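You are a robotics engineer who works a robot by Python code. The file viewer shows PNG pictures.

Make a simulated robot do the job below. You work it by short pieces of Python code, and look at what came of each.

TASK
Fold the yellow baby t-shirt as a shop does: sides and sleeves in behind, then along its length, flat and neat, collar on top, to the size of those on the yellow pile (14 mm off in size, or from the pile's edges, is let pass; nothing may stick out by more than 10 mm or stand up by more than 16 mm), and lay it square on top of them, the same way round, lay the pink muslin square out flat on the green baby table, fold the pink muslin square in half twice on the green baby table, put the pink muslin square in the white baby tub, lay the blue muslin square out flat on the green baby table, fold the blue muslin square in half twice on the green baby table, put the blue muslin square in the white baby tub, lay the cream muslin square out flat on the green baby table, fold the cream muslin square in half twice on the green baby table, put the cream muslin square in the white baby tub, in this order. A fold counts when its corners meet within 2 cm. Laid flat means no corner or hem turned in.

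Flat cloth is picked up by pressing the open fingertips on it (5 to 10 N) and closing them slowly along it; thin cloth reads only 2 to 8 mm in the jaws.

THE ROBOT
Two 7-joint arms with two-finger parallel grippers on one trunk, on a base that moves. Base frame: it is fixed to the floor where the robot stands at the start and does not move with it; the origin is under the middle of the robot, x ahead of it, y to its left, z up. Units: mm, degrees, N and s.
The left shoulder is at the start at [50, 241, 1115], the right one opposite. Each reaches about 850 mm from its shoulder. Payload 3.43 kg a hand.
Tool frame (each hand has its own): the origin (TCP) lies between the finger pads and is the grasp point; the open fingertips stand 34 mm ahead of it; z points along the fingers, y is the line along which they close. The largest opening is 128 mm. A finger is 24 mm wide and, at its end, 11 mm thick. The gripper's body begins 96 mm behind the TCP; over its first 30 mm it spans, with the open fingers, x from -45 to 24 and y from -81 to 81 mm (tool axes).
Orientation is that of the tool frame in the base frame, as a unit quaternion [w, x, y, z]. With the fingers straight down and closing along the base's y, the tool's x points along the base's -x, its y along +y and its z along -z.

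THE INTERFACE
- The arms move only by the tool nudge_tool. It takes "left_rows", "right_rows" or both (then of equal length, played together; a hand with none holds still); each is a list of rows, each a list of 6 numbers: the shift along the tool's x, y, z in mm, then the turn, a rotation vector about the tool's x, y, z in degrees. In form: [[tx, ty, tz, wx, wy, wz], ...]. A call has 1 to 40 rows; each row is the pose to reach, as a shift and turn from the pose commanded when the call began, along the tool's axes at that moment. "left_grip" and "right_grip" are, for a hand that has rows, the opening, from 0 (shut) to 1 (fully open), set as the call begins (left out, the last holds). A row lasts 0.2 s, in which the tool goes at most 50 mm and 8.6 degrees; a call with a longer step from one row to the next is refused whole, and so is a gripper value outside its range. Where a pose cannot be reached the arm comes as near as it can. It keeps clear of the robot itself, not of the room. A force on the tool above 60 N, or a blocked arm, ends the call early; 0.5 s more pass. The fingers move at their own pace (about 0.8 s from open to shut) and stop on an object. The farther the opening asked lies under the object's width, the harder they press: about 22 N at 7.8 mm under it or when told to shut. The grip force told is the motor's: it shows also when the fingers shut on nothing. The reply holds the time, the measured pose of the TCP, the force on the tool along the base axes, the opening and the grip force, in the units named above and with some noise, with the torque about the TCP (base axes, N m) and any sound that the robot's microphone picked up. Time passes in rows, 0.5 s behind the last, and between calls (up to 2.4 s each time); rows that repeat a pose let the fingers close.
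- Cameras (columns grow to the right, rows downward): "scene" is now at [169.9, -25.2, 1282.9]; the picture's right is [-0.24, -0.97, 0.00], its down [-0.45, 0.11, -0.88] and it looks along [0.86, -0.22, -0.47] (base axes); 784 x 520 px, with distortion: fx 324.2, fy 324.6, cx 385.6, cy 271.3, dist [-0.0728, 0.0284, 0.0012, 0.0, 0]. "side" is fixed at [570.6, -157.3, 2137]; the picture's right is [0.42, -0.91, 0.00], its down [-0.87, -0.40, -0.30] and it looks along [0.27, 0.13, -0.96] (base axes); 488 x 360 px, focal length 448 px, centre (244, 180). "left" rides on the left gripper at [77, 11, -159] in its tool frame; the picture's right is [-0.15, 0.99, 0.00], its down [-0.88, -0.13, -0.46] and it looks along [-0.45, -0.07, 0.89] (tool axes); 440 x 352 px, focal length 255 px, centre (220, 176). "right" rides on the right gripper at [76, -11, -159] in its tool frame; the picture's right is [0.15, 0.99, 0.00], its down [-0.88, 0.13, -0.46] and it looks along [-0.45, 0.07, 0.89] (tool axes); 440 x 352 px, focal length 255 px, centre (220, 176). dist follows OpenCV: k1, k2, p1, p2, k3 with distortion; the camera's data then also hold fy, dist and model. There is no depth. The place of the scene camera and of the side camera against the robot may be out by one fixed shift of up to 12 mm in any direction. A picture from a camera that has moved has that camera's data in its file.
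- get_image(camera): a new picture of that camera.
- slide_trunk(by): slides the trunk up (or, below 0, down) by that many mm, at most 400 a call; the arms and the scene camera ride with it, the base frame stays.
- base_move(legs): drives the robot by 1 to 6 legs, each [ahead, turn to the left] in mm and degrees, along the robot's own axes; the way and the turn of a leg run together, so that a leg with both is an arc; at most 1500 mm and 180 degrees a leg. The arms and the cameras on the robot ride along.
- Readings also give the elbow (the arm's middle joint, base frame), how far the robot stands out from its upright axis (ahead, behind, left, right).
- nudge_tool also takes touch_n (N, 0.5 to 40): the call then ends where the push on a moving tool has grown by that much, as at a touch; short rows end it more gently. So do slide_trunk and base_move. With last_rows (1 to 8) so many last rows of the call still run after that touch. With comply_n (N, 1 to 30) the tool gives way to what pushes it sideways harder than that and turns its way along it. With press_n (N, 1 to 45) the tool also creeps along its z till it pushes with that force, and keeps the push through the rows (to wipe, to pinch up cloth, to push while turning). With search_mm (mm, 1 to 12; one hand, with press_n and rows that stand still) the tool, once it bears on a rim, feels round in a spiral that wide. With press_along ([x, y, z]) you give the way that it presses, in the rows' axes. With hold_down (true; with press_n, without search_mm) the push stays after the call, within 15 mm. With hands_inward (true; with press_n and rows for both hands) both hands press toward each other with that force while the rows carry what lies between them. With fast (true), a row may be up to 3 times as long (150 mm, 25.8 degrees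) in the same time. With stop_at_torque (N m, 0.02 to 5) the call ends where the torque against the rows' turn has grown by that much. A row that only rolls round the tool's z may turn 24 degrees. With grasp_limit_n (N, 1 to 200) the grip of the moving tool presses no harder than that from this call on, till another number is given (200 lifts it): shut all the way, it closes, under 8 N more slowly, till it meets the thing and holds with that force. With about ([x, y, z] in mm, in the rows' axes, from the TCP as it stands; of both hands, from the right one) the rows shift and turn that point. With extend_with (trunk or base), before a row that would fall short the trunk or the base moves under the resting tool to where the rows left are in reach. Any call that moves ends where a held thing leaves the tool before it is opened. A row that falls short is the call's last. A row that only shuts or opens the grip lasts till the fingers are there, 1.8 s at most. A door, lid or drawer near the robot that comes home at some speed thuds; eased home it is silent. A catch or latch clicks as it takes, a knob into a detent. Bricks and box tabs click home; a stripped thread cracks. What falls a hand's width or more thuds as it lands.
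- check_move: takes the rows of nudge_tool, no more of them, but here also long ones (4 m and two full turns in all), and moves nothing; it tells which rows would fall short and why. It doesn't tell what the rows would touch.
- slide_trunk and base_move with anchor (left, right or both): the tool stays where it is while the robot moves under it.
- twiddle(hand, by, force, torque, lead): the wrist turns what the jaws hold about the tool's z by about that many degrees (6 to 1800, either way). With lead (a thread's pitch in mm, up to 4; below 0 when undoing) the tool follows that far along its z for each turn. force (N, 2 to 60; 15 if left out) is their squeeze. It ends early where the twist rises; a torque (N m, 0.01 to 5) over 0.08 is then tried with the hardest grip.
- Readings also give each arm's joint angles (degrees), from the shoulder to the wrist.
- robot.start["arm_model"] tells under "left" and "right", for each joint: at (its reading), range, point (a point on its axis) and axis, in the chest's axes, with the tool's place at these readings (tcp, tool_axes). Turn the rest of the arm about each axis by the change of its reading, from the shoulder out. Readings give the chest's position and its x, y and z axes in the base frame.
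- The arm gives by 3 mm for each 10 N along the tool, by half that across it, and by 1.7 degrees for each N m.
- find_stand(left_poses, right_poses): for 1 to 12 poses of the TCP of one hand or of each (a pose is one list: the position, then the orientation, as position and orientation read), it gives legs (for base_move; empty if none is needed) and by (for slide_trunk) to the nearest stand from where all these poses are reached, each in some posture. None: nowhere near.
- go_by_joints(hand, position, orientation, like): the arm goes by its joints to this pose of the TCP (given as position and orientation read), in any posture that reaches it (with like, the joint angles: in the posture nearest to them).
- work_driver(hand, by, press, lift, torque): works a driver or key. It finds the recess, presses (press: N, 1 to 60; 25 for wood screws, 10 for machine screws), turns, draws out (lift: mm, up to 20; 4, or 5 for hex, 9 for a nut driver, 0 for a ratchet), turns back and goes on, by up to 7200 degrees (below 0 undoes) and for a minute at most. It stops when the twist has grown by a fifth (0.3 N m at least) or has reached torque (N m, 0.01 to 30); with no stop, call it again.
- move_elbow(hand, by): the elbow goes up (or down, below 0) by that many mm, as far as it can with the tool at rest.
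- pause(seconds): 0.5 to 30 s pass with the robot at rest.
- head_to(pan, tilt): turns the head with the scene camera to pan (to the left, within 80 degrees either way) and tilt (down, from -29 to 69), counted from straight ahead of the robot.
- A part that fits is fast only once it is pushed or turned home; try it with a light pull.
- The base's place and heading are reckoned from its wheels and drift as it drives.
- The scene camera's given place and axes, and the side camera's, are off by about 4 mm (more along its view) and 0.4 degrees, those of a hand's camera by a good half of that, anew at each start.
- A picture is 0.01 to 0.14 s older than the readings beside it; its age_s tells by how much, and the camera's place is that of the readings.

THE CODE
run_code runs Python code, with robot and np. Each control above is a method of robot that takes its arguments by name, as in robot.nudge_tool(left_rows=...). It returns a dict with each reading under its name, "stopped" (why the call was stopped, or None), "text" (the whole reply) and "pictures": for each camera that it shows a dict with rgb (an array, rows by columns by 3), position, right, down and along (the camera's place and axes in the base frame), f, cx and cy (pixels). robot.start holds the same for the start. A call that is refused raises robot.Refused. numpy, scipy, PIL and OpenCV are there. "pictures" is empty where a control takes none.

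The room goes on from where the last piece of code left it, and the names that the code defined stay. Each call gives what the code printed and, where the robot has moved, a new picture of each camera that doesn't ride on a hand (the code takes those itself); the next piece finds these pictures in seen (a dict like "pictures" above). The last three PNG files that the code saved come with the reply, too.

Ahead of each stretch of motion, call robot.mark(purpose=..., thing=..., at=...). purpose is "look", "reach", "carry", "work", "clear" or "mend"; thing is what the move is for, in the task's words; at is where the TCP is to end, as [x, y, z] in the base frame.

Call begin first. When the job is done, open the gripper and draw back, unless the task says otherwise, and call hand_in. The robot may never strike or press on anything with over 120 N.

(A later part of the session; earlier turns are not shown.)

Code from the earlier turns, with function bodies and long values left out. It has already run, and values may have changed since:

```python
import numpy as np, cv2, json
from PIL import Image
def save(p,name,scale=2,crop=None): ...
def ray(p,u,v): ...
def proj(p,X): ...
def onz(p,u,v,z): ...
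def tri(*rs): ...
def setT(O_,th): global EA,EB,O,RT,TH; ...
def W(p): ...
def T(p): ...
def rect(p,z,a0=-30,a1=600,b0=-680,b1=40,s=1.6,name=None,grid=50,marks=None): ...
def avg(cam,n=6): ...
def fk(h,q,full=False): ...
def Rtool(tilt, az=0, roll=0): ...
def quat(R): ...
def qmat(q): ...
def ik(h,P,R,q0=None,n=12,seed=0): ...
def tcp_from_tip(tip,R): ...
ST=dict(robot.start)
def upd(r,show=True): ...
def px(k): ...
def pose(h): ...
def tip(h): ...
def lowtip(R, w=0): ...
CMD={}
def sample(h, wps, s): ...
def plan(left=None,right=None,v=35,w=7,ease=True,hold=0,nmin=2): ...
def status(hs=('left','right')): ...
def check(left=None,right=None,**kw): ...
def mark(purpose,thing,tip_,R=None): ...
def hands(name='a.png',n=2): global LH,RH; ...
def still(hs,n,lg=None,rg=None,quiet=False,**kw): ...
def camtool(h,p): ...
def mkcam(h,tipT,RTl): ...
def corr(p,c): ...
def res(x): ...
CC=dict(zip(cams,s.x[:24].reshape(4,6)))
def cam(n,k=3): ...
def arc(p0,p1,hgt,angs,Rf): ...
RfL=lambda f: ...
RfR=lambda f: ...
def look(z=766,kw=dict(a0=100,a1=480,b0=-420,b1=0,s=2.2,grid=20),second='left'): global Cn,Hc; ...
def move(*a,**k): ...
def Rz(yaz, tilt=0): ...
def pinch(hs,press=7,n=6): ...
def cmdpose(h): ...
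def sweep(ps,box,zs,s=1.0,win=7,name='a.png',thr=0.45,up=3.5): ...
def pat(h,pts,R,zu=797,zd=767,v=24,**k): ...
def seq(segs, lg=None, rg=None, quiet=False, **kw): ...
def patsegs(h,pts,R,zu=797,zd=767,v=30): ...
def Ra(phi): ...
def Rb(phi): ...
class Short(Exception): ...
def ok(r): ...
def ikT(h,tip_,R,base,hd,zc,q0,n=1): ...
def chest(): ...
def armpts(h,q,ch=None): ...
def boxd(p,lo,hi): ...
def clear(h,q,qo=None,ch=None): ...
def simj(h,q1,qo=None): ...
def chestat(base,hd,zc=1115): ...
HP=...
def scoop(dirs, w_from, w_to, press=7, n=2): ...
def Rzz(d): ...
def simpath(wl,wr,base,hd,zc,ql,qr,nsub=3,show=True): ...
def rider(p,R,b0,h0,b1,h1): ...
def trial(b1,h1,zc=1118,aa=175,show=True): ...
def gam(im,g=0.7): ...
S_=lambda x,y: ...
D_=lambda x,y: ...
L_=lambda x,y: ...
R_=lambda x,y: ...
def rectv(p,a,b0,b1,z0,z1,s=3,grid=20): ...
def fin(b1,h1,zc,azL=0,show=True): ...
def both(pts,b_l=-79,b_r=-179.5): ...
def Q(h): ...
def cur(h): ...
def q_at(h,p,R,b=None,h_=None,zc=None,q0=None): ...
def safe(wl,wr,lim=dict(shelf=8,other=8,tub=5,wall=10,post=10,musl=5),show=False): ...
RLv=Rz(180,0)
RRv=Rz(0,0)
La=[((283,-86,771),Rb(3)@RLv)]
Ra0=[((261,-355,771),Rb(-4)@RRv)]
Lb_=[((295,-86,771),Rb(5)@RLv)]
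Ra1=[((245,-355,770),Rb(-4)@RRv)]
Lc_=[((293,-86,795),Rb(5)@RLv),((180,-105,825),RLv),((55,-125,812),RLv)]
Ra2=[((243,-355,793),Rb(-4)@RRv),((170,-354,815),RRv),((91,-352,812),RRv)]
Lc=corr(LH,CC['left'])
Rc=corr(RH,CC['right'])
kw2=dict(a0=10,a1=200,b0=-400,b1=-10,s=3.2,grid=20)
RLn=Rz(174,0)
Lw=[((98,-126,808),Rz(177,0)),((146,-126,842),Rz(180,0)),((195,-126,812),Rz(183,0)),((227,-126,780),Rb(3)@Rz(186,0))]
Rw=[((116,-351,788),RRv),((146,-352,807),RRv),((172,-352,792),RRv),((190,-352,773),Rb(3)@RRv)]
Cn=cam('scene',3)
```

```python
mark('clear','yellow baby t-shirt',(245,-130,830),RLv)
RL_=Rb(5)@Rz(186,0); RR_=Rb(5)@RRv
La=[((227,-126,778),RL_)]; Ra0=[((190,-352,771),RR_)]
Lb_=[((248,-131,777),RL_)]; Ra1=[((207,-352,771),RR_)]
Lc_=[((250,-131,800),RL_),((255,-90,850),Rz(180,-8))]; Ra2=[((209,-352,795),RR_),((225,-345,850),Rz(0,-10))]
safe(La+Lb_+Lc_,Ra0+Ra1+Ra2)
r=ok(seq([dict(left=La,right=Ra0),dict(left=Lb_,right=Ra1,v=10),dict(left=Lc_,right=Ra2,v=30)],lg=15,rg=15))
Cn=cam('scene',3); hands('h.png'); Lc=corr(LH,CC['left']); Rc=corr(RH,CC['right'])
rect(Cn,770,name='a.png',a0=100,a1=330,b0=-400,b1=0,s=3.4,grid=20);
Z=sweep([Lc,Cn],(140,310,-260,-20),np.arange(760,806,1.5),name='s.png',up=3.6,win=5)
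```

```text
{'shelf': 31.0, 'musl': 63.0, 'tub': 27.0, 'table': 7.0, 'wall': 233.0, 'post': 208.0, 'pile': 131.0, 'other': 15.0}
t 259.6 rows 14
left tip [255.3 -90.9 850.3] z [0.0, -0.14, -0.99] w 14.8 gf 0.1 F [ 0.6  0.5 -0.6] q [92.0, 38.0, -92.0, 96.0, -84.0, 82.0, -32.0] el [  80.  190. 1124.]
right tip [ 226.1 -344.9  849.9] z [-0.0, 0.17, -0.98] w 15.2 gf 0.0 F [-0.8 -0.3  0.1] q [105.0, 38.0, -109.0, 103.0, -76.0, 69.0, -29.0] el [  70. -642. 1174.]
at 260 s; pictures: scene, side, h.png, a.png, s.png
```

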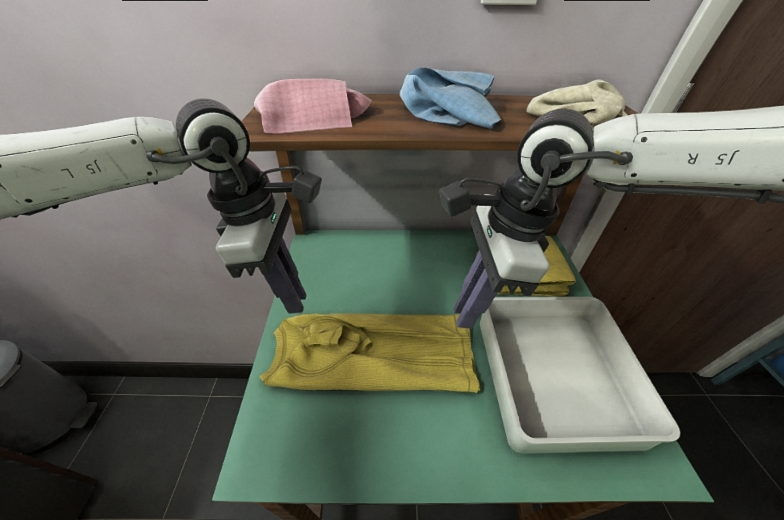

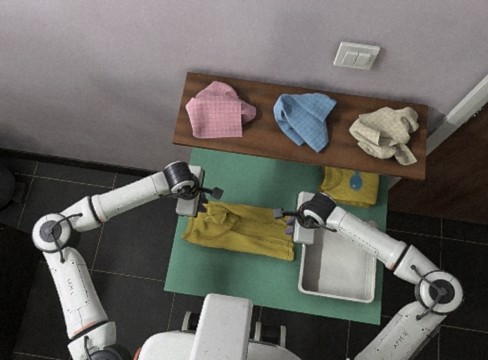

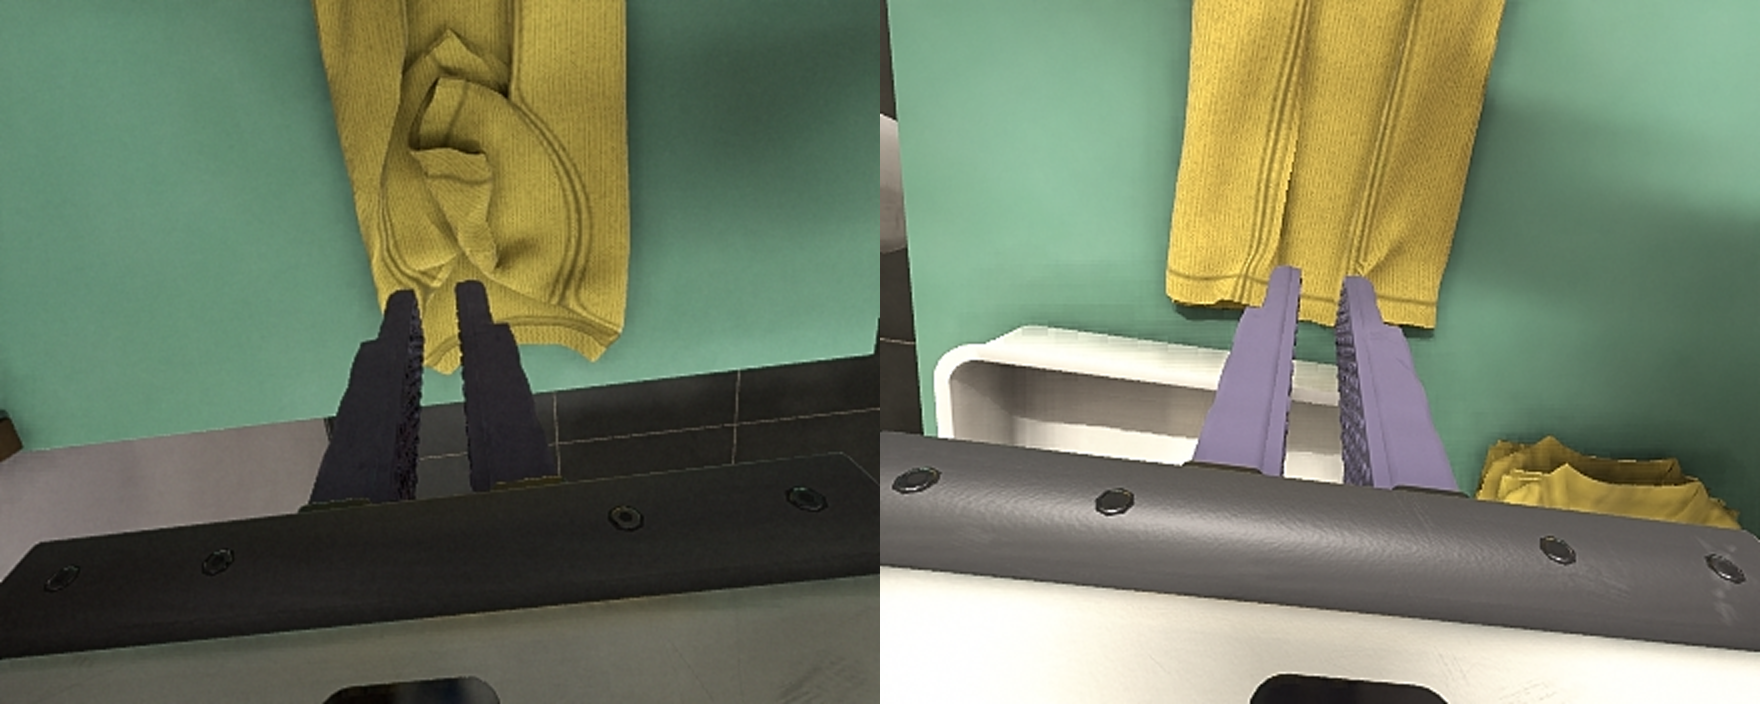

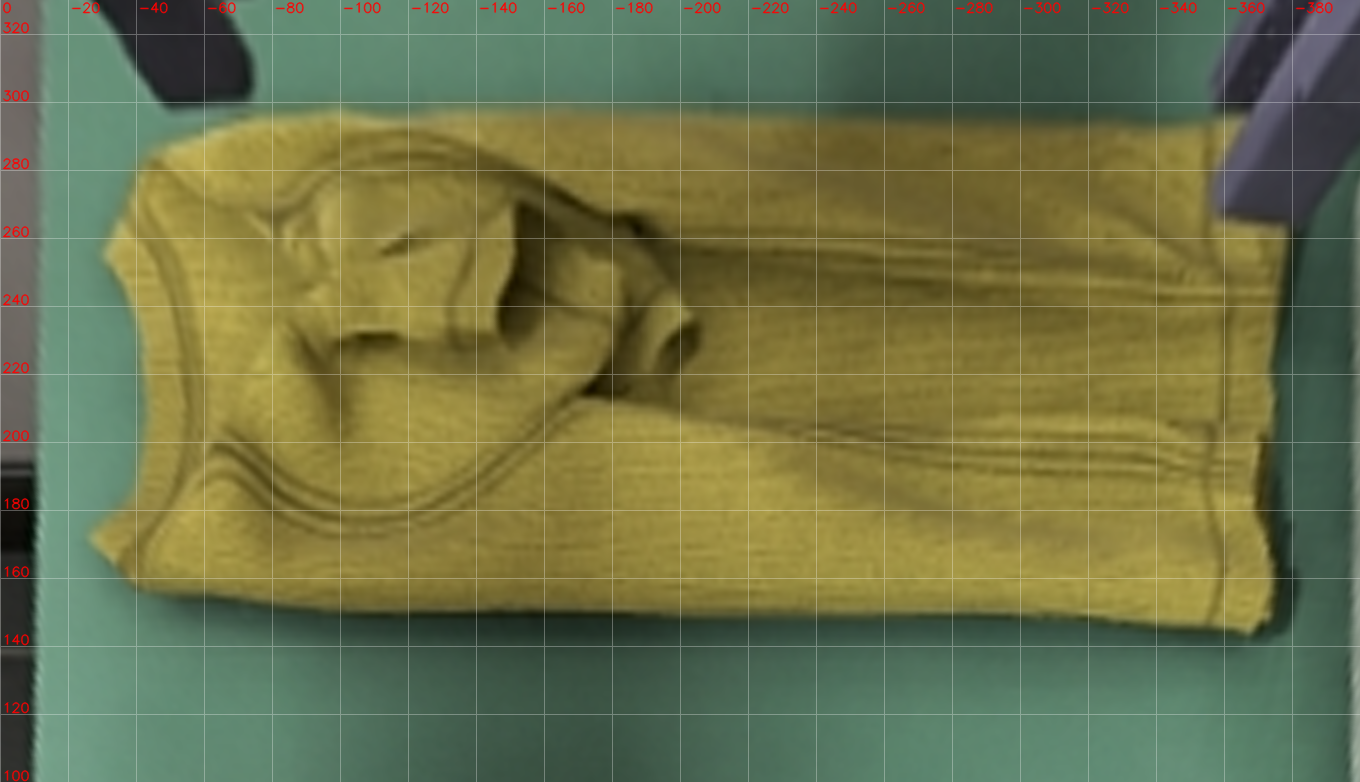

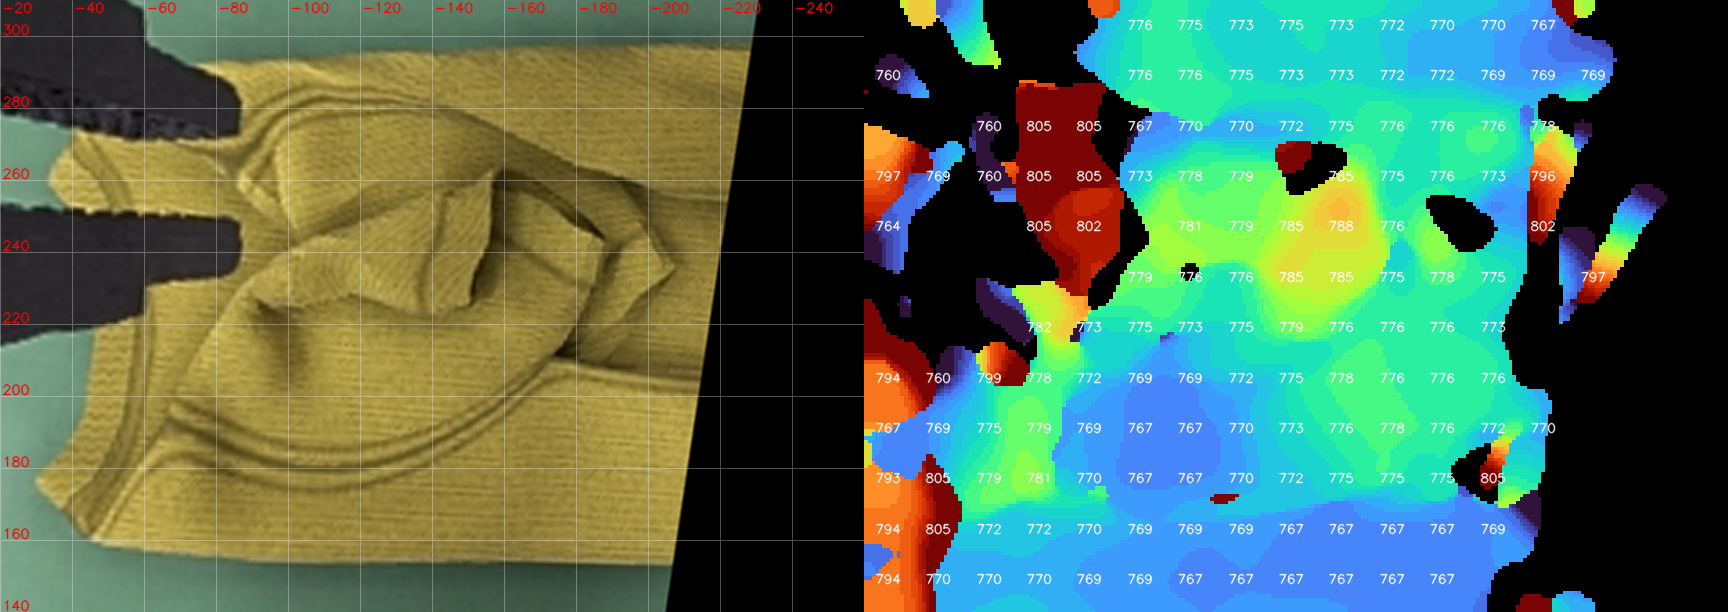

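```python
def pair(C,psi,lamL,lamR,sigL=0,sigR=0,d=112,dzL=0,yawL=0):
    M=Rzz(psi); C=np.array(C,float); e=M@np.array([1.,0,0])
    return (C-e*d/2+[0,0,dzL], Rzz(yawL)@M@Ra(lamL)@Rb(sigL)@Rz(270,0)), (C+e*d/2, M@Ra(lamR)@Rb(-sigR)@Rz(90,0))
def pw(lst,**k):
    o=[pair(*x,**k) if not isinstance(x[-1],dict) else pair(*x[:-1],**{**k,**x[-1]}) for x in lst]; return [a for a,b in o],[b for a,b in o]
c,A=chest(); base=(c[0],c[1]); zc=c[2]
print('hem fold, heading 0')
wl,wr=pw([((222,-362,768),0,-35,0),((222,-290,845),0,-32,0),((222,-205,915),0,-25,6)])
ql=ikT('left',*wl[0],base,0,zc,np.array([85,10,-97,85,-88,78,70.]))[2]; qr=ikT('right',*wr[0],base,0,zc,np.array([90,20,-100,80,-88,75,-120.]))[2]
ql,qr=simpath(wl,wr,base,0,zc,ql,qr)
print('heading 16')
wl,wr=pw([((222,-205,915),0,-25,6),((222,-120,850),0,-15,16),((222,-52,775),0,-11,20),((222,-52,772),0,-42,-11),((215,-100,860),0,-42,-11),((205,-170,945),-10,-40,-8),((190,-215,950),-55,-35,-5,0,15),((195,-235,950),-90,-20,0,0,32)])
ql,qr=simpath(wl,wr,base,16,zc,ql,qr)
print('heading -35')
wl,wr=pw([((195,-235,950),-90,-20,0,0,32),((230,-270,950),-120,25,0,0,38),((300,-320,948),-150,70,0,0,42),((400,-385,946),-175,84,0,0,44,dict(yawL=15)),((422,-600,944),-180,84,0,0,44,dict(yawL=15)),((422,-530,875),-180,68,0,0,42,dict(yawL=8)),((422,-455,812),-180,50,0,0,38)])
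ql,qr=simpath(wl,wr,base,-35,1040,ql,qr)
```

```text
hem fold, heading 0
0 0.0 e 0.0 0.0 [  68   17  -88   98 -105   54   79] [  87   29 -100   86  -92   78 -123] [23, 52, 10, 0, 227, 308, 73, 25]
0 1.0 e 0.0 0.0 [ 80  28 -86 110 -94  61  80] [  98   18 -101   81  -81   82 -118] [22, 47, 84, 72, 227, 280, 140, 18]
1 1.0 e 0.0 0.0 [ 95  39 -87 115 -78  69  75] [ 103    8  -97   72  -73   84 -117] [25, 47, 188, 145, 227, 248, 242, 16]
{'shelf': 22.0, 'musl': 47.0, 'tub': 10.0, 'table': 0.0, 'wall': 227.0, 'post': 248.0, 'pile': 73.0, 'other': 16.0}
heading 16
0 0.0 e 0.0 0.0 [ 97  17 -90  98 -72  69  63] [ 105   33  -99   93  -76   83 -105] [25, 47, 188, 145, 227, 248, 242, 16]
0 1.0 e 0.0 0.0 [ 93  23 -95 101 -80  73  60] [  91   27  -92   89  -86   72 -103] [22, 47, 215, 82, 227, 223, 266, 16]
1 1.0 e 0.0 0.0 [ 84  30 -96 101 -90  73  54] [  80   17  -91   78  -94   65 -104] [25, 55, 180, 6, 227, 207, 248, 16]
2 1.0 e 0.0 0.0 [ 63  43 -78  93 -71  64  21] [  84  -16  -99   34  -92   91 -114] [23, 54, 225, 0, 227, 202, 340, 16]
3 1.0 e 0.0 0.0 [ 74  42 -80 102 -69  65  36] [  99   -2 -105   59  -77   93 -105] [29, 54, 262, 85, 234, 210, 323, 16]
4 1.0 e 0.0 0.0 [ 91  31 -84  99 -58  70  38] [ 114   16 -108   80  -66   92  -95] [36, 60, 226, 170, 238, 235, 284, 18]
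5 1.0 e 0.0 0.0 [ 103    3 -101   62  -40   96  -13] [110  45 -99  99 -61  88 -55] [30, 32, 164, 177, 212, 226, 247, 36]
6 1.0 e 0.0 0.0 [ 107  -14 -104   46  -52  104  -46] [ 86  75 -73 125 -70  72 -23] [40, 54, 148, 181, 218, 240, 235, 35]
{'shelf': 22.0, 'musl': 32.0, 'tub': 148.0, 'table': 0.0, 'wall': 212.0, 'post': 202.0, 'pile': 235.0, 'other': 15.0}
heading -35
0 0.0 e 0.0 0.0 [ 125   65 -102  107  -50  108   -6] [108  -4 -89  64 -47  79 -57] [40, 54, 148, 181, 218, 240, 235, 35]
0 1.0 e 0.0 0.0 [122  71 -89 133 -83  96 -23] [102  11 -83  90 -67  63 -17] [77, 98, 128, 180, 275, 300, 217, 57]
1 1.0 e 0.0 0.0 [  73   97  -74  135 -124   22  -53] [103  12 -85  97 -93  57  25] [27, 54, 115, 167, 193, 234, 180, 93]
2 1.0 e 0.0 0.0 [  29   58  -21  100  -80   27 -124] [ 106    0  -91   79 -105   59   48] [16, 38, 120, 115, 87, 136, 138, 94]
3 1.0 e 0.0 0.0 [  62   26  -46   62  -82   26 -134] [ 99  14 -87  65 -98  57  20] [18, 40, 116, 107, 64, 223, 94, 94]
4 1.0 e 0.0 0.0 [  62   33  -46   61  -81   46 -136] [  95    9  -91   72 -107   55   34] [22, 44, 78, 94, 46, 175, 59, 93]
5 1.0 e 0.0 0.0 [  70   37  -56   53  -77   63 -143] [  91   -1  -94   69 -112   56   43] [12, 34, 51, 35, 27, 138, 0, 91]
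{'shelf': 1.0, 'musl': 24.0, 'tub': 51.0, 'table': 35.0, 'wall': 27.0, 'post': 136.0, 'pile': 0.0, 'other': 35.0}
at 260 s; pictures: none, as the robot has not moved
```

```python
mark('work','yellow baby t-shirt',(262,-145,774),RLv)
Rk=Rb(4)@Rz(180,0)
s1=[((205,-108,805),Rk),((197,-116,774),Rk)]; s2=[((258,-142,774),Rk)]; s3=[((260,-143,795),Rk),((235,-130,845),Rz(200,0))]
safe(s1+s2+s3,None)
r=ok(seq([dict(left=s1,v=28),dict(left=s2,v=16),dict(left=s3,v=28)]))
Cn=cam('scene',3); hands('h.png'); Lc=corr(LH,CC['left'])
Z=sweep([Lc,Cn],(140,310,-260,-20),np.arange(760,806,1.5),name='s.png',up=3.6,win=5)
```

```text
{'shelf': 31.0, 'musl': 63.0, 'tub': 41.0, 'table': 11.0, 'wall': 233.0, 'post': 208.0, 'pile': 133.0, 'other': 42.0}
t 263.7 rows 19
left tip [ 235.  -130.1  845.8] z [-0.0, 0.0, -1.0] w 14.8 gf 0.0 F [ 0.6 -1.8 -0.1] q [93.0, 27.0, -94.0, 96.0, -87.0, 87.0, -2.0] el [ 107.  141. 1130.]
at 264 s; pictures: scene, side, h.png, s.png
```

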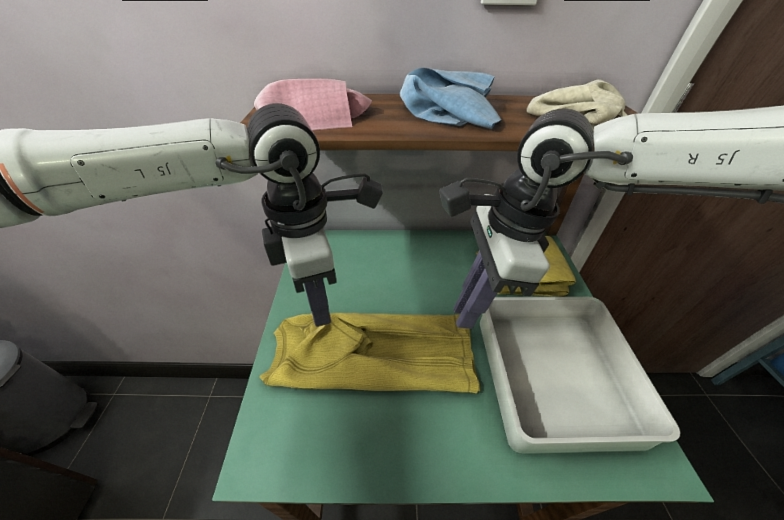

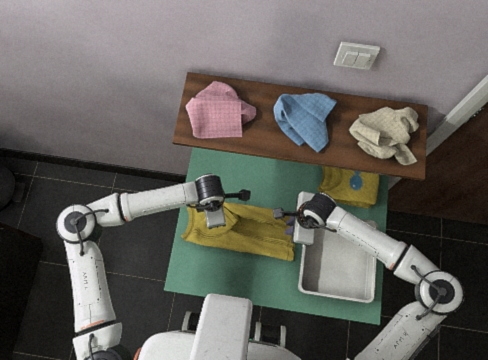

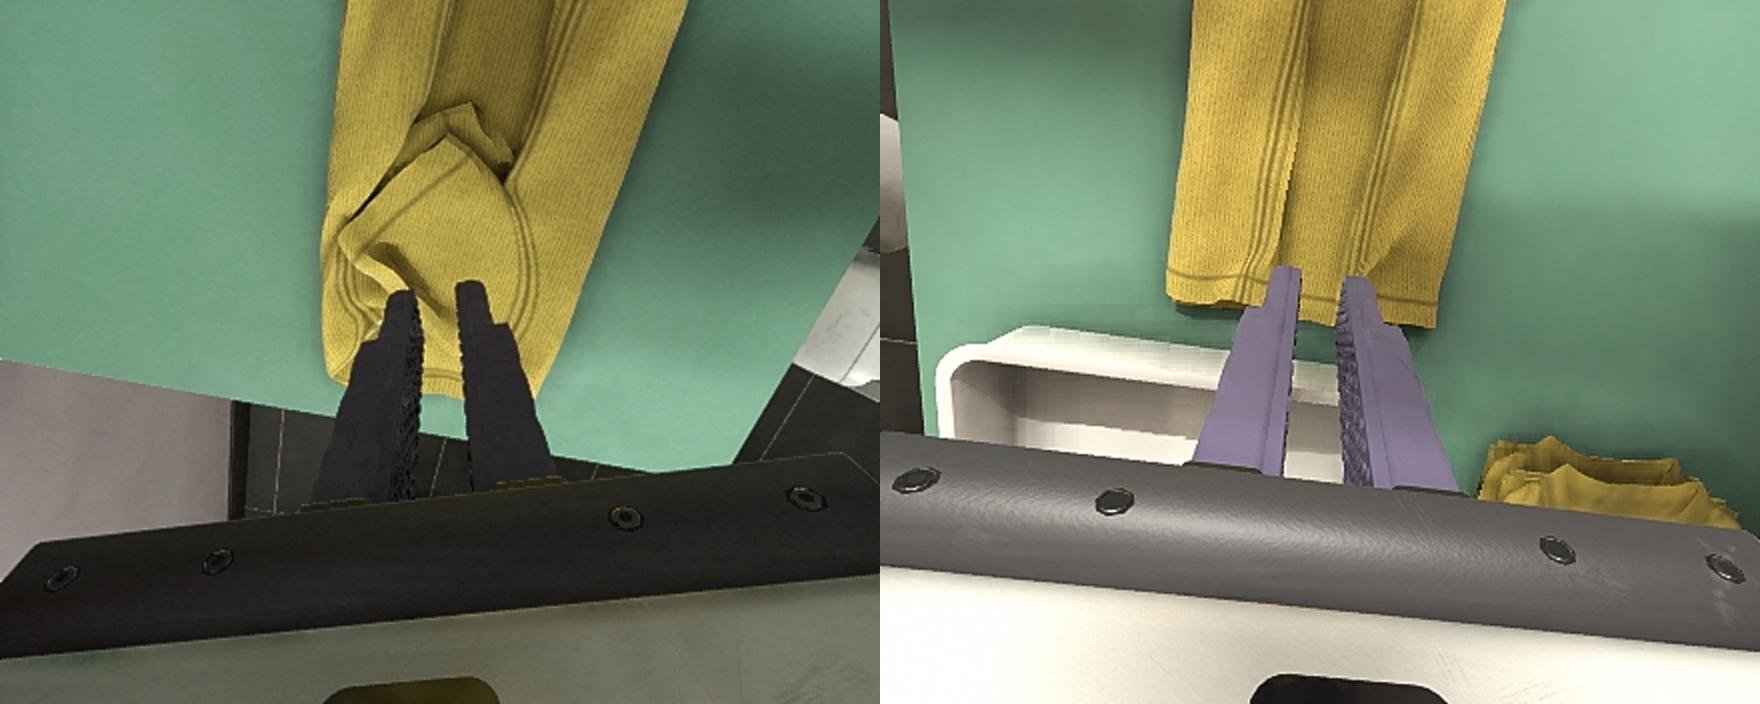

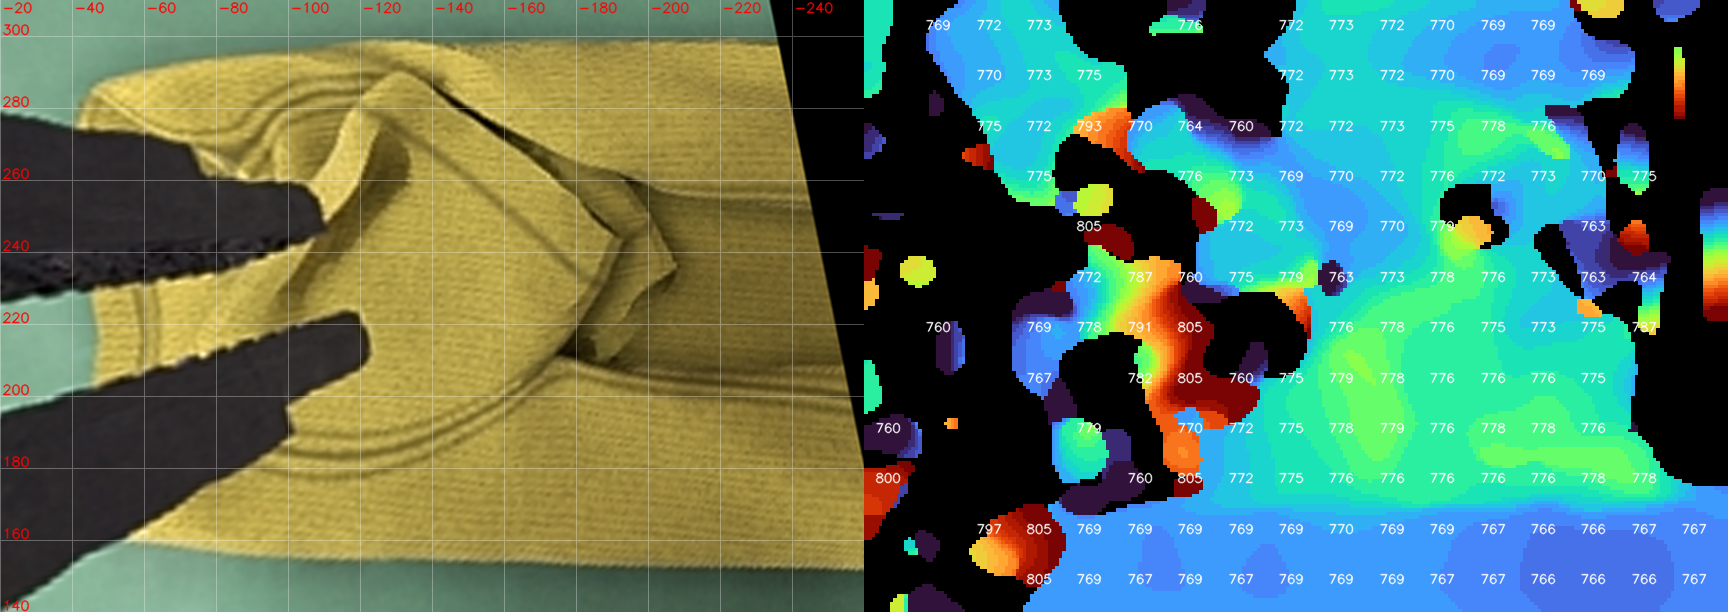

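```python
Rc=cam('right',3); Cn=cam('scene',3)
kw3=dict(a0=120,a1=320,b0=-440,b1=-330,s=4,grid=10)
Image.fromarray(np.hstack([rect(Cn,825,**kw3),rect(Rc,825,**kw3),rect(Cn,768,**kw3),rect(Rc,768,**kw3)])).save('a.png')
print(HP.round())
```

```text
[[ -12.  -20.   34.]
 [ -12.   20.   34.]
 [  12.  -20.   34.]
 [  12.   20.   34.]
 [ -28.  -67.  -96.]
 [ -28.  -67. -150.]
 [ -28.  -33.  -96.]
 [ -28.  -33. -150.]
 [ -28.    0.  -96.]
 [ -28.    0. -150.]
 [ -28.   33.  -96.]
 [ -28.   33. -150.]
 [ -28.   67.  -96.]
 [ -28.   67. -150.]
 [   0.  -67.  -96.]
 [   0.  -67. -150.]
 [   0.  -33.  -96.]
 [   0.  -33. -150.]
 [   0.    0.  -96.]
 [   0.    0. -150.]
 [   0.   33.  -96.]
 [   0.   33. -150.]
 [   0.   67.  -96.]
 [   0.   67. -150.]
 [  24.  -67.  -96.]
 [  24.  -67. -150.]
 [  24.  -33.  -96.]
 [  24.  -33. -150.]
 [  24.    0.  -96.]
 [  24.    0. -150.]
 [  24.   33.  -96.]
 [  24.   33. -150.]
 [  24.   67.  -96.]
 [  24.   67. -150.]
 [ -47.  -25.  -96.]
 [ -47.  -25. -140.]
 [ -47.   25.  -96.]
 [ -47.   25. -140.]
 [  60.  -28. -150.]
 [  60.  -28. -195.]
 [  60.   28. -150.]
 [  60.   28. -195.]
 [ 102.  -28. -150.]
 [ 102.  -28. -195.]
 [ 102.   28. -150.]
 [ 102.   28. -195.]
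 [   0.    0.  -30.]
 [   0.    0.  -60.]]
at 264 s; pictures: a.png
```

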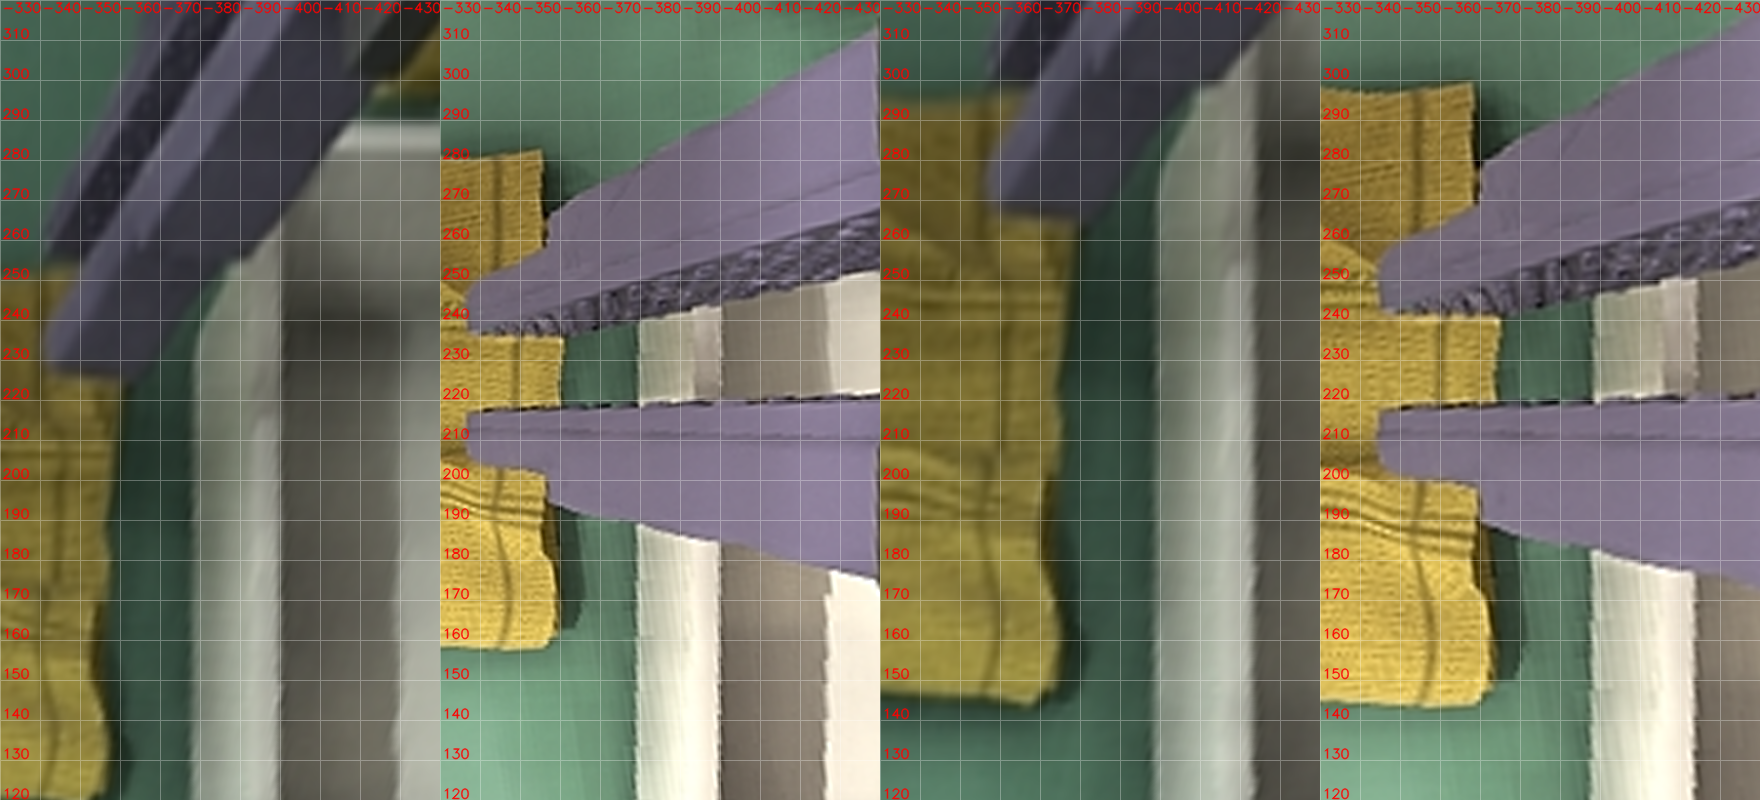

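```python
RLh=Ra(-3)@Rb(8)@Rz(270,0); RRw=Ra(22)@Rz(90,0)
mark('reach','yellow baby t-shirt',(153,-361.5,764),RLh)
Lw=[((185,-230,835),Ra(-8)@Rb(4)@Rz(235,0)),((155,-355,800),Ra(-6)@Rb(8)@Rz(268,0)),((153,-361,770),RLh)]
Rw=[((262,-375,862),Ra(18)@Rz(45,0)),((283,-375,860),RRw),((283,-375,858),RRw)]
safe(Lw,Rw,lim=dict(shelf=8,other=8,tub=-1),show=True); check(Lw,Rw,v=35,w=8)
```

```text
0 0.0 e 0.0 0.0 [ 100   27 -103   96  -82   81   -2] [ 95  40 -96 103 -83  78 -28] [47, 79, 41, 84, 249, 239, 133, 46]
0 1.0 e 0.0 0.0 [ 96  20 -99 105 -90  74  51] [ 91  46 -91  95 -78  76 -87] [21, 52, 28, 70, 226, 322, 108, 72]
1 1.0 e 0.0 0.0 [ 90  -5 -99  91 -99  76  96] [  86   45  -85   89  -77   77 -137] [17, 42, 17, 34, 222, 356, 83, 31]
2 1.0 e 0.0 0.0 [  86   -9 -100   86 -102   78   97] [  85   45  -84   89  -77   77 -137] [17, 42, 11, 5, 222, 358, 82, 41]
{'shelf': 17.0, 'musl': 42.0, 'tub': 11.0, 'table': 5.0, 'wall': 222.0, 'post': 239.0, 'pile': 82.0, 'other': 31.0}
15 rows: every row is in reach
at 264 s; pictures: scene, side
```

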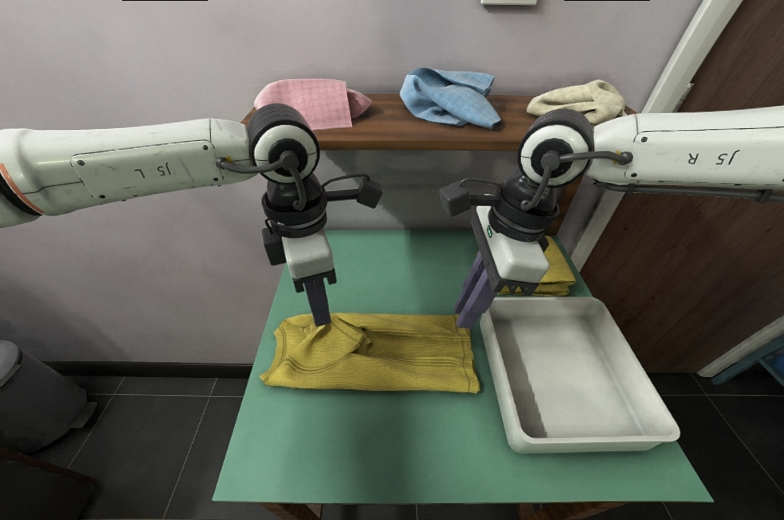

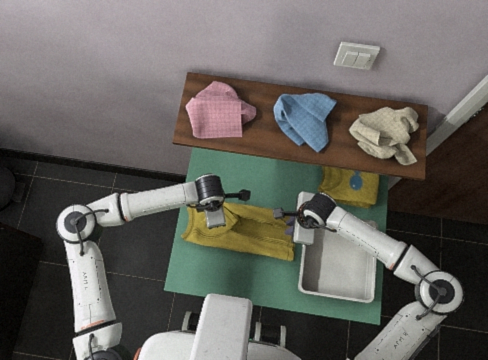

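```python
r=ok(move(Lw,Rw,lg=24,rg=26,v=35,w=8))
hands('h.png')
```

```text
["left joints allow a turn about the tool's z of: [270.0, -90.0]", "right joints allow a turn about the tool's z of: [330.0, -30.0]"]
left tip [ 152.2 -360.9  769. ] z [0.14, -0.05, -0.99] w 23.8 gf 0.0 F [-0.5  0.7  1.8] q [85.0, -9.0, -100.0, 86.0, -103.0, 79.0, 97.0] el [ 124.  -51. 1085.]
right tip [ 283.7 -375.2  857.9] z [-0.0, 0.38, -0.93] w 26.4 gf 0.2 F [-1.1  0.4  0.5] q [94.0, 45.0, -97.0, 89.0, -70.0, 71.0, -140.0] el [  54. -670. 1129.]
at 267 s; pictures: scene, side, h.png
```

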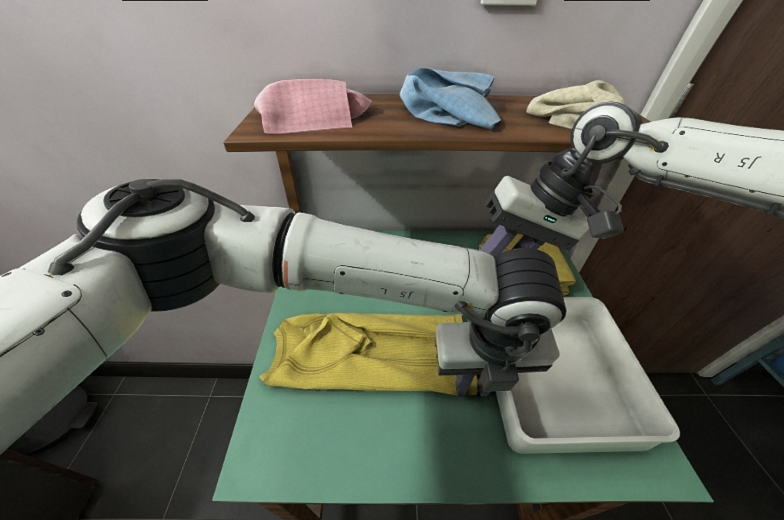

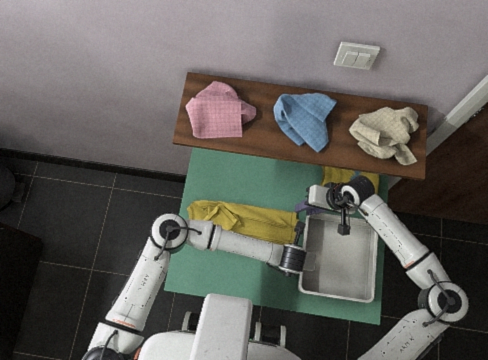

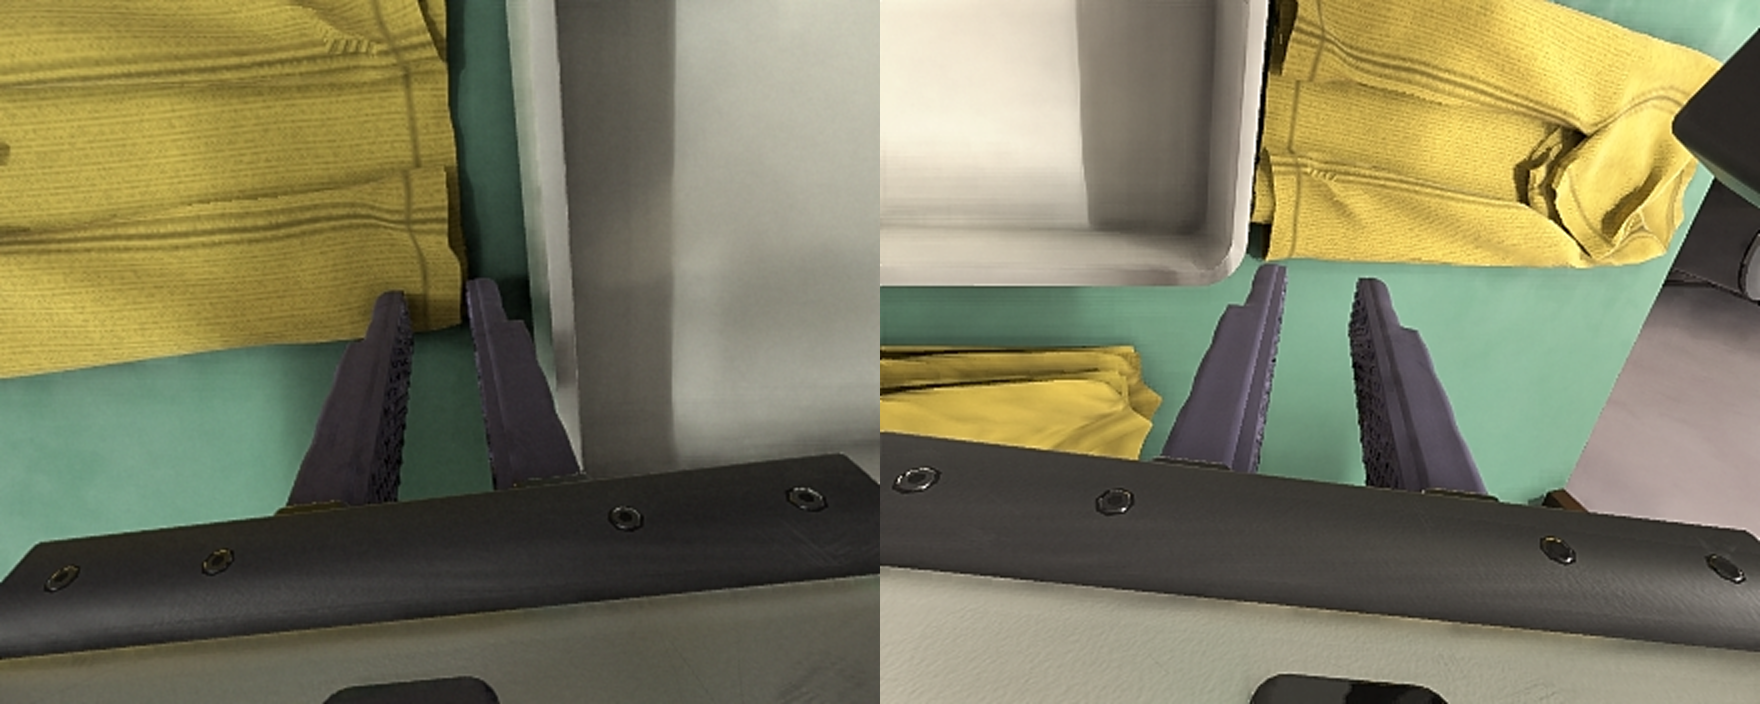

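```python
still(['left'],3,press_n=8,quiet=True); status(['left'])
r=scoop({'left':(0,0.75,0)},24,0,press=8,n=4)
tl=tip('left'); RLh2=Ra(-28)@Rb(8)@Rz(270,0); RRh=Ra(-1)@Rz(90,0)
Lw=[((tl[0],tl[1],771),Ra(-18)@Rb(8)@Rz(270,0)),((tl[0],tl[1],772),RLh2),((tl[0],tl[1],772),RLh2)]
Rw=[((285,-358,835),Ra(10)@Rz(90,0)),((287,-360,800),Ra(0)@Rz(90,0)),((287,-362,770),RRh)]
safe(Lw,Rw,lim=dict(shelf=8,other=8,tub=-1))
if ST['left_width']>0.8:
    mark('reach','yellow baby t-shirt',(287,-362,764),RRh)
    r=ok(move(Lw,Rw,v=22,w=7))
hands('h.png')
```

```text
['left_mean force: [-0.07, 0.59, 1.82]', 'right_mean force: [-1.18, 0.04, 0.65]']
left tip [ 152.9 -361.5  765.2] z [0.14, -0.05, -0.99] w 23.8 gf 0.6 F [-0.3  0.4  1.8] q [84.0, -9.0, -100.0, 85.0, -103.0, 79.0, 97.0] el [ 123.  -52. 1083.]
left tip [ 153.4 -352.5  763.7] z [0.15, -0.06, -0.99] w 5.2 gf 2.6 F [ 0.2 -0.1  7.2] q [84.0, -7.0, -100.0, 88.0, -104.0, 78.0, 98.0] el [ 126.  -42. 1083.]
{'shelf': 13.0, 'musl': 38.0, 'tub': 10.0, 'table': 0.0, 'wall': 218.0, 'post': 327.0, 'pile': 66.0, 'other': 33.0}
["left joints allow a turn about the tool's z of: [310.0, -110.0]", "right joints allow a turn about the tool's z of: [300.0, -40.0]"]
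left tip [ 153.5 -352.7  771.6] z [0.14, -0.46, -0.88] w 2.4 gf 21.8 F [-1.5  0.3  0.9] q [77.0, 14.0, -97.0, 106.0, -117.0, 58.0, 101.0] el [ 121.   69. 1046.]
right tip [ 287.2 -362.   769.9] z [-0.0, -0.02, -1.0] w 26.4 gf 0.0 F [-1.5  0.   0.1] q [94.0, 26.0, -109.0, 83.0, -85.0, 74.0, -124.0] el [ 108. -582. 1127.]
at 271 s; pictures: scene, side, h.png
```

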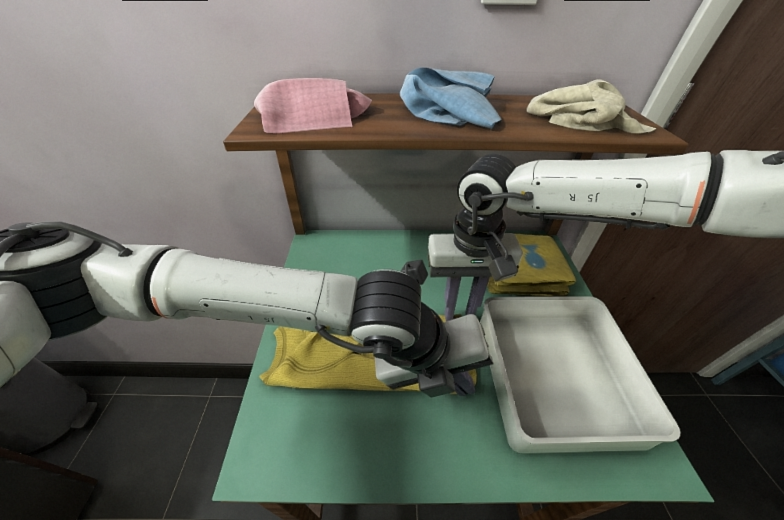

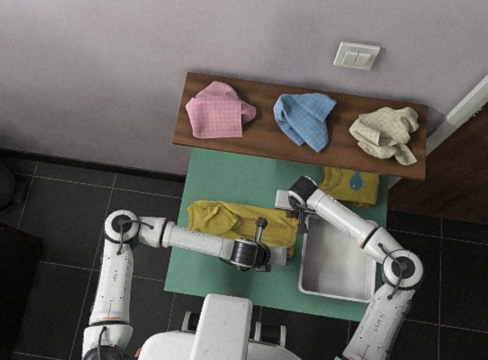

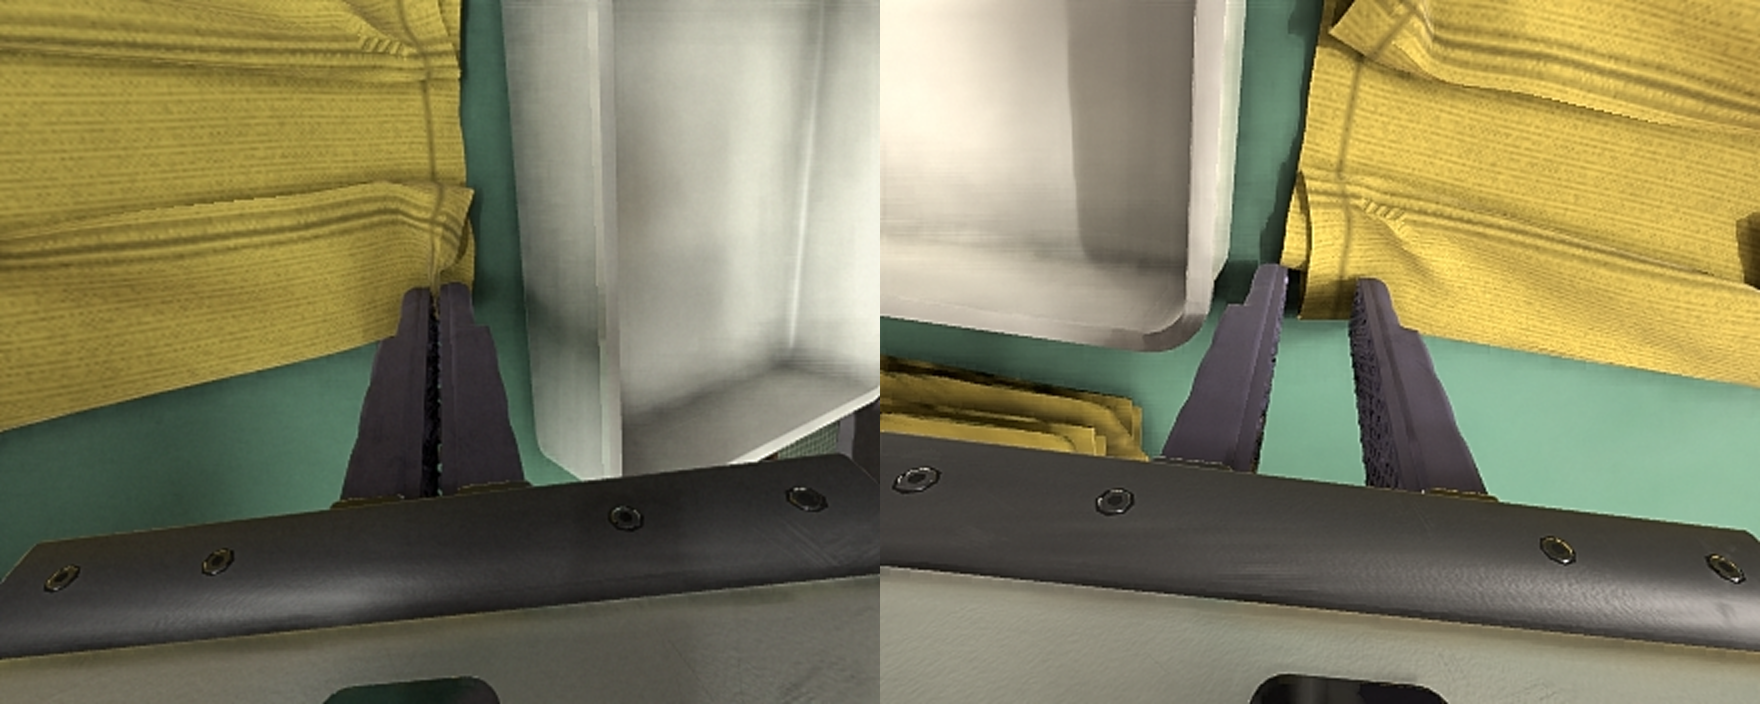

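```python
def scoop2(dirs,w_from,press=7,frac=0.8,rate=2.9):
    n=int(np.ceil(w_from/rate)); a={}
    for h,d in dirs.items():
        p,R=pose(h); s=R.T@(np.array(d,float)*frac*w_from/2)
        a[h+'_rows']=[[float(s[0]*t),float(s[1]*t),float(s[2]*t),0,0,0] for t in list(np.arange(1,n+1)/n)+[1,1]]; a[h+'_grip']=0.; CMD[h]=None
    t0=ST['t']; r=upd(robot.nudge_tool(**a,press_n=press)); print('took',round(ST['t']-t0,1)); status(dirs.keys()); return r
still(['right'],4,press_n=8,quiet=True); status(['right'])
r=scoop2({'right':(0,1,0)},26,press=8,frac=0.7)
hands('h.png')
```

```text
['left_mean force: [-1.41, -0.13, 0.82]', 'right_mean force: [-1.02, -0.79, 2.89]']
right tip [ 287.3 -361.8  763.3] z [0.0, -0.02, -1.0] w 26.0 gf 0.0 F [-1.9 -1.3  7.6] q [93.0, 25.0, -109.0, 82.0, -86.0, 73.0, -124.0] el [ 109. -582. 1123.]
took 2.4
right tip [ 288.5 -354.9  763. ] z [0.0, -0.03, -1.0] w 2.0 gf 16.9 F [-0.5 -4.3  7.8] q [92.0, 24.0, -109.0, 81.0, -86.0, 74.0, -124.0] el [ 112. -574. 1122.]
at 275 s; pictures: scene, side, h.png
```

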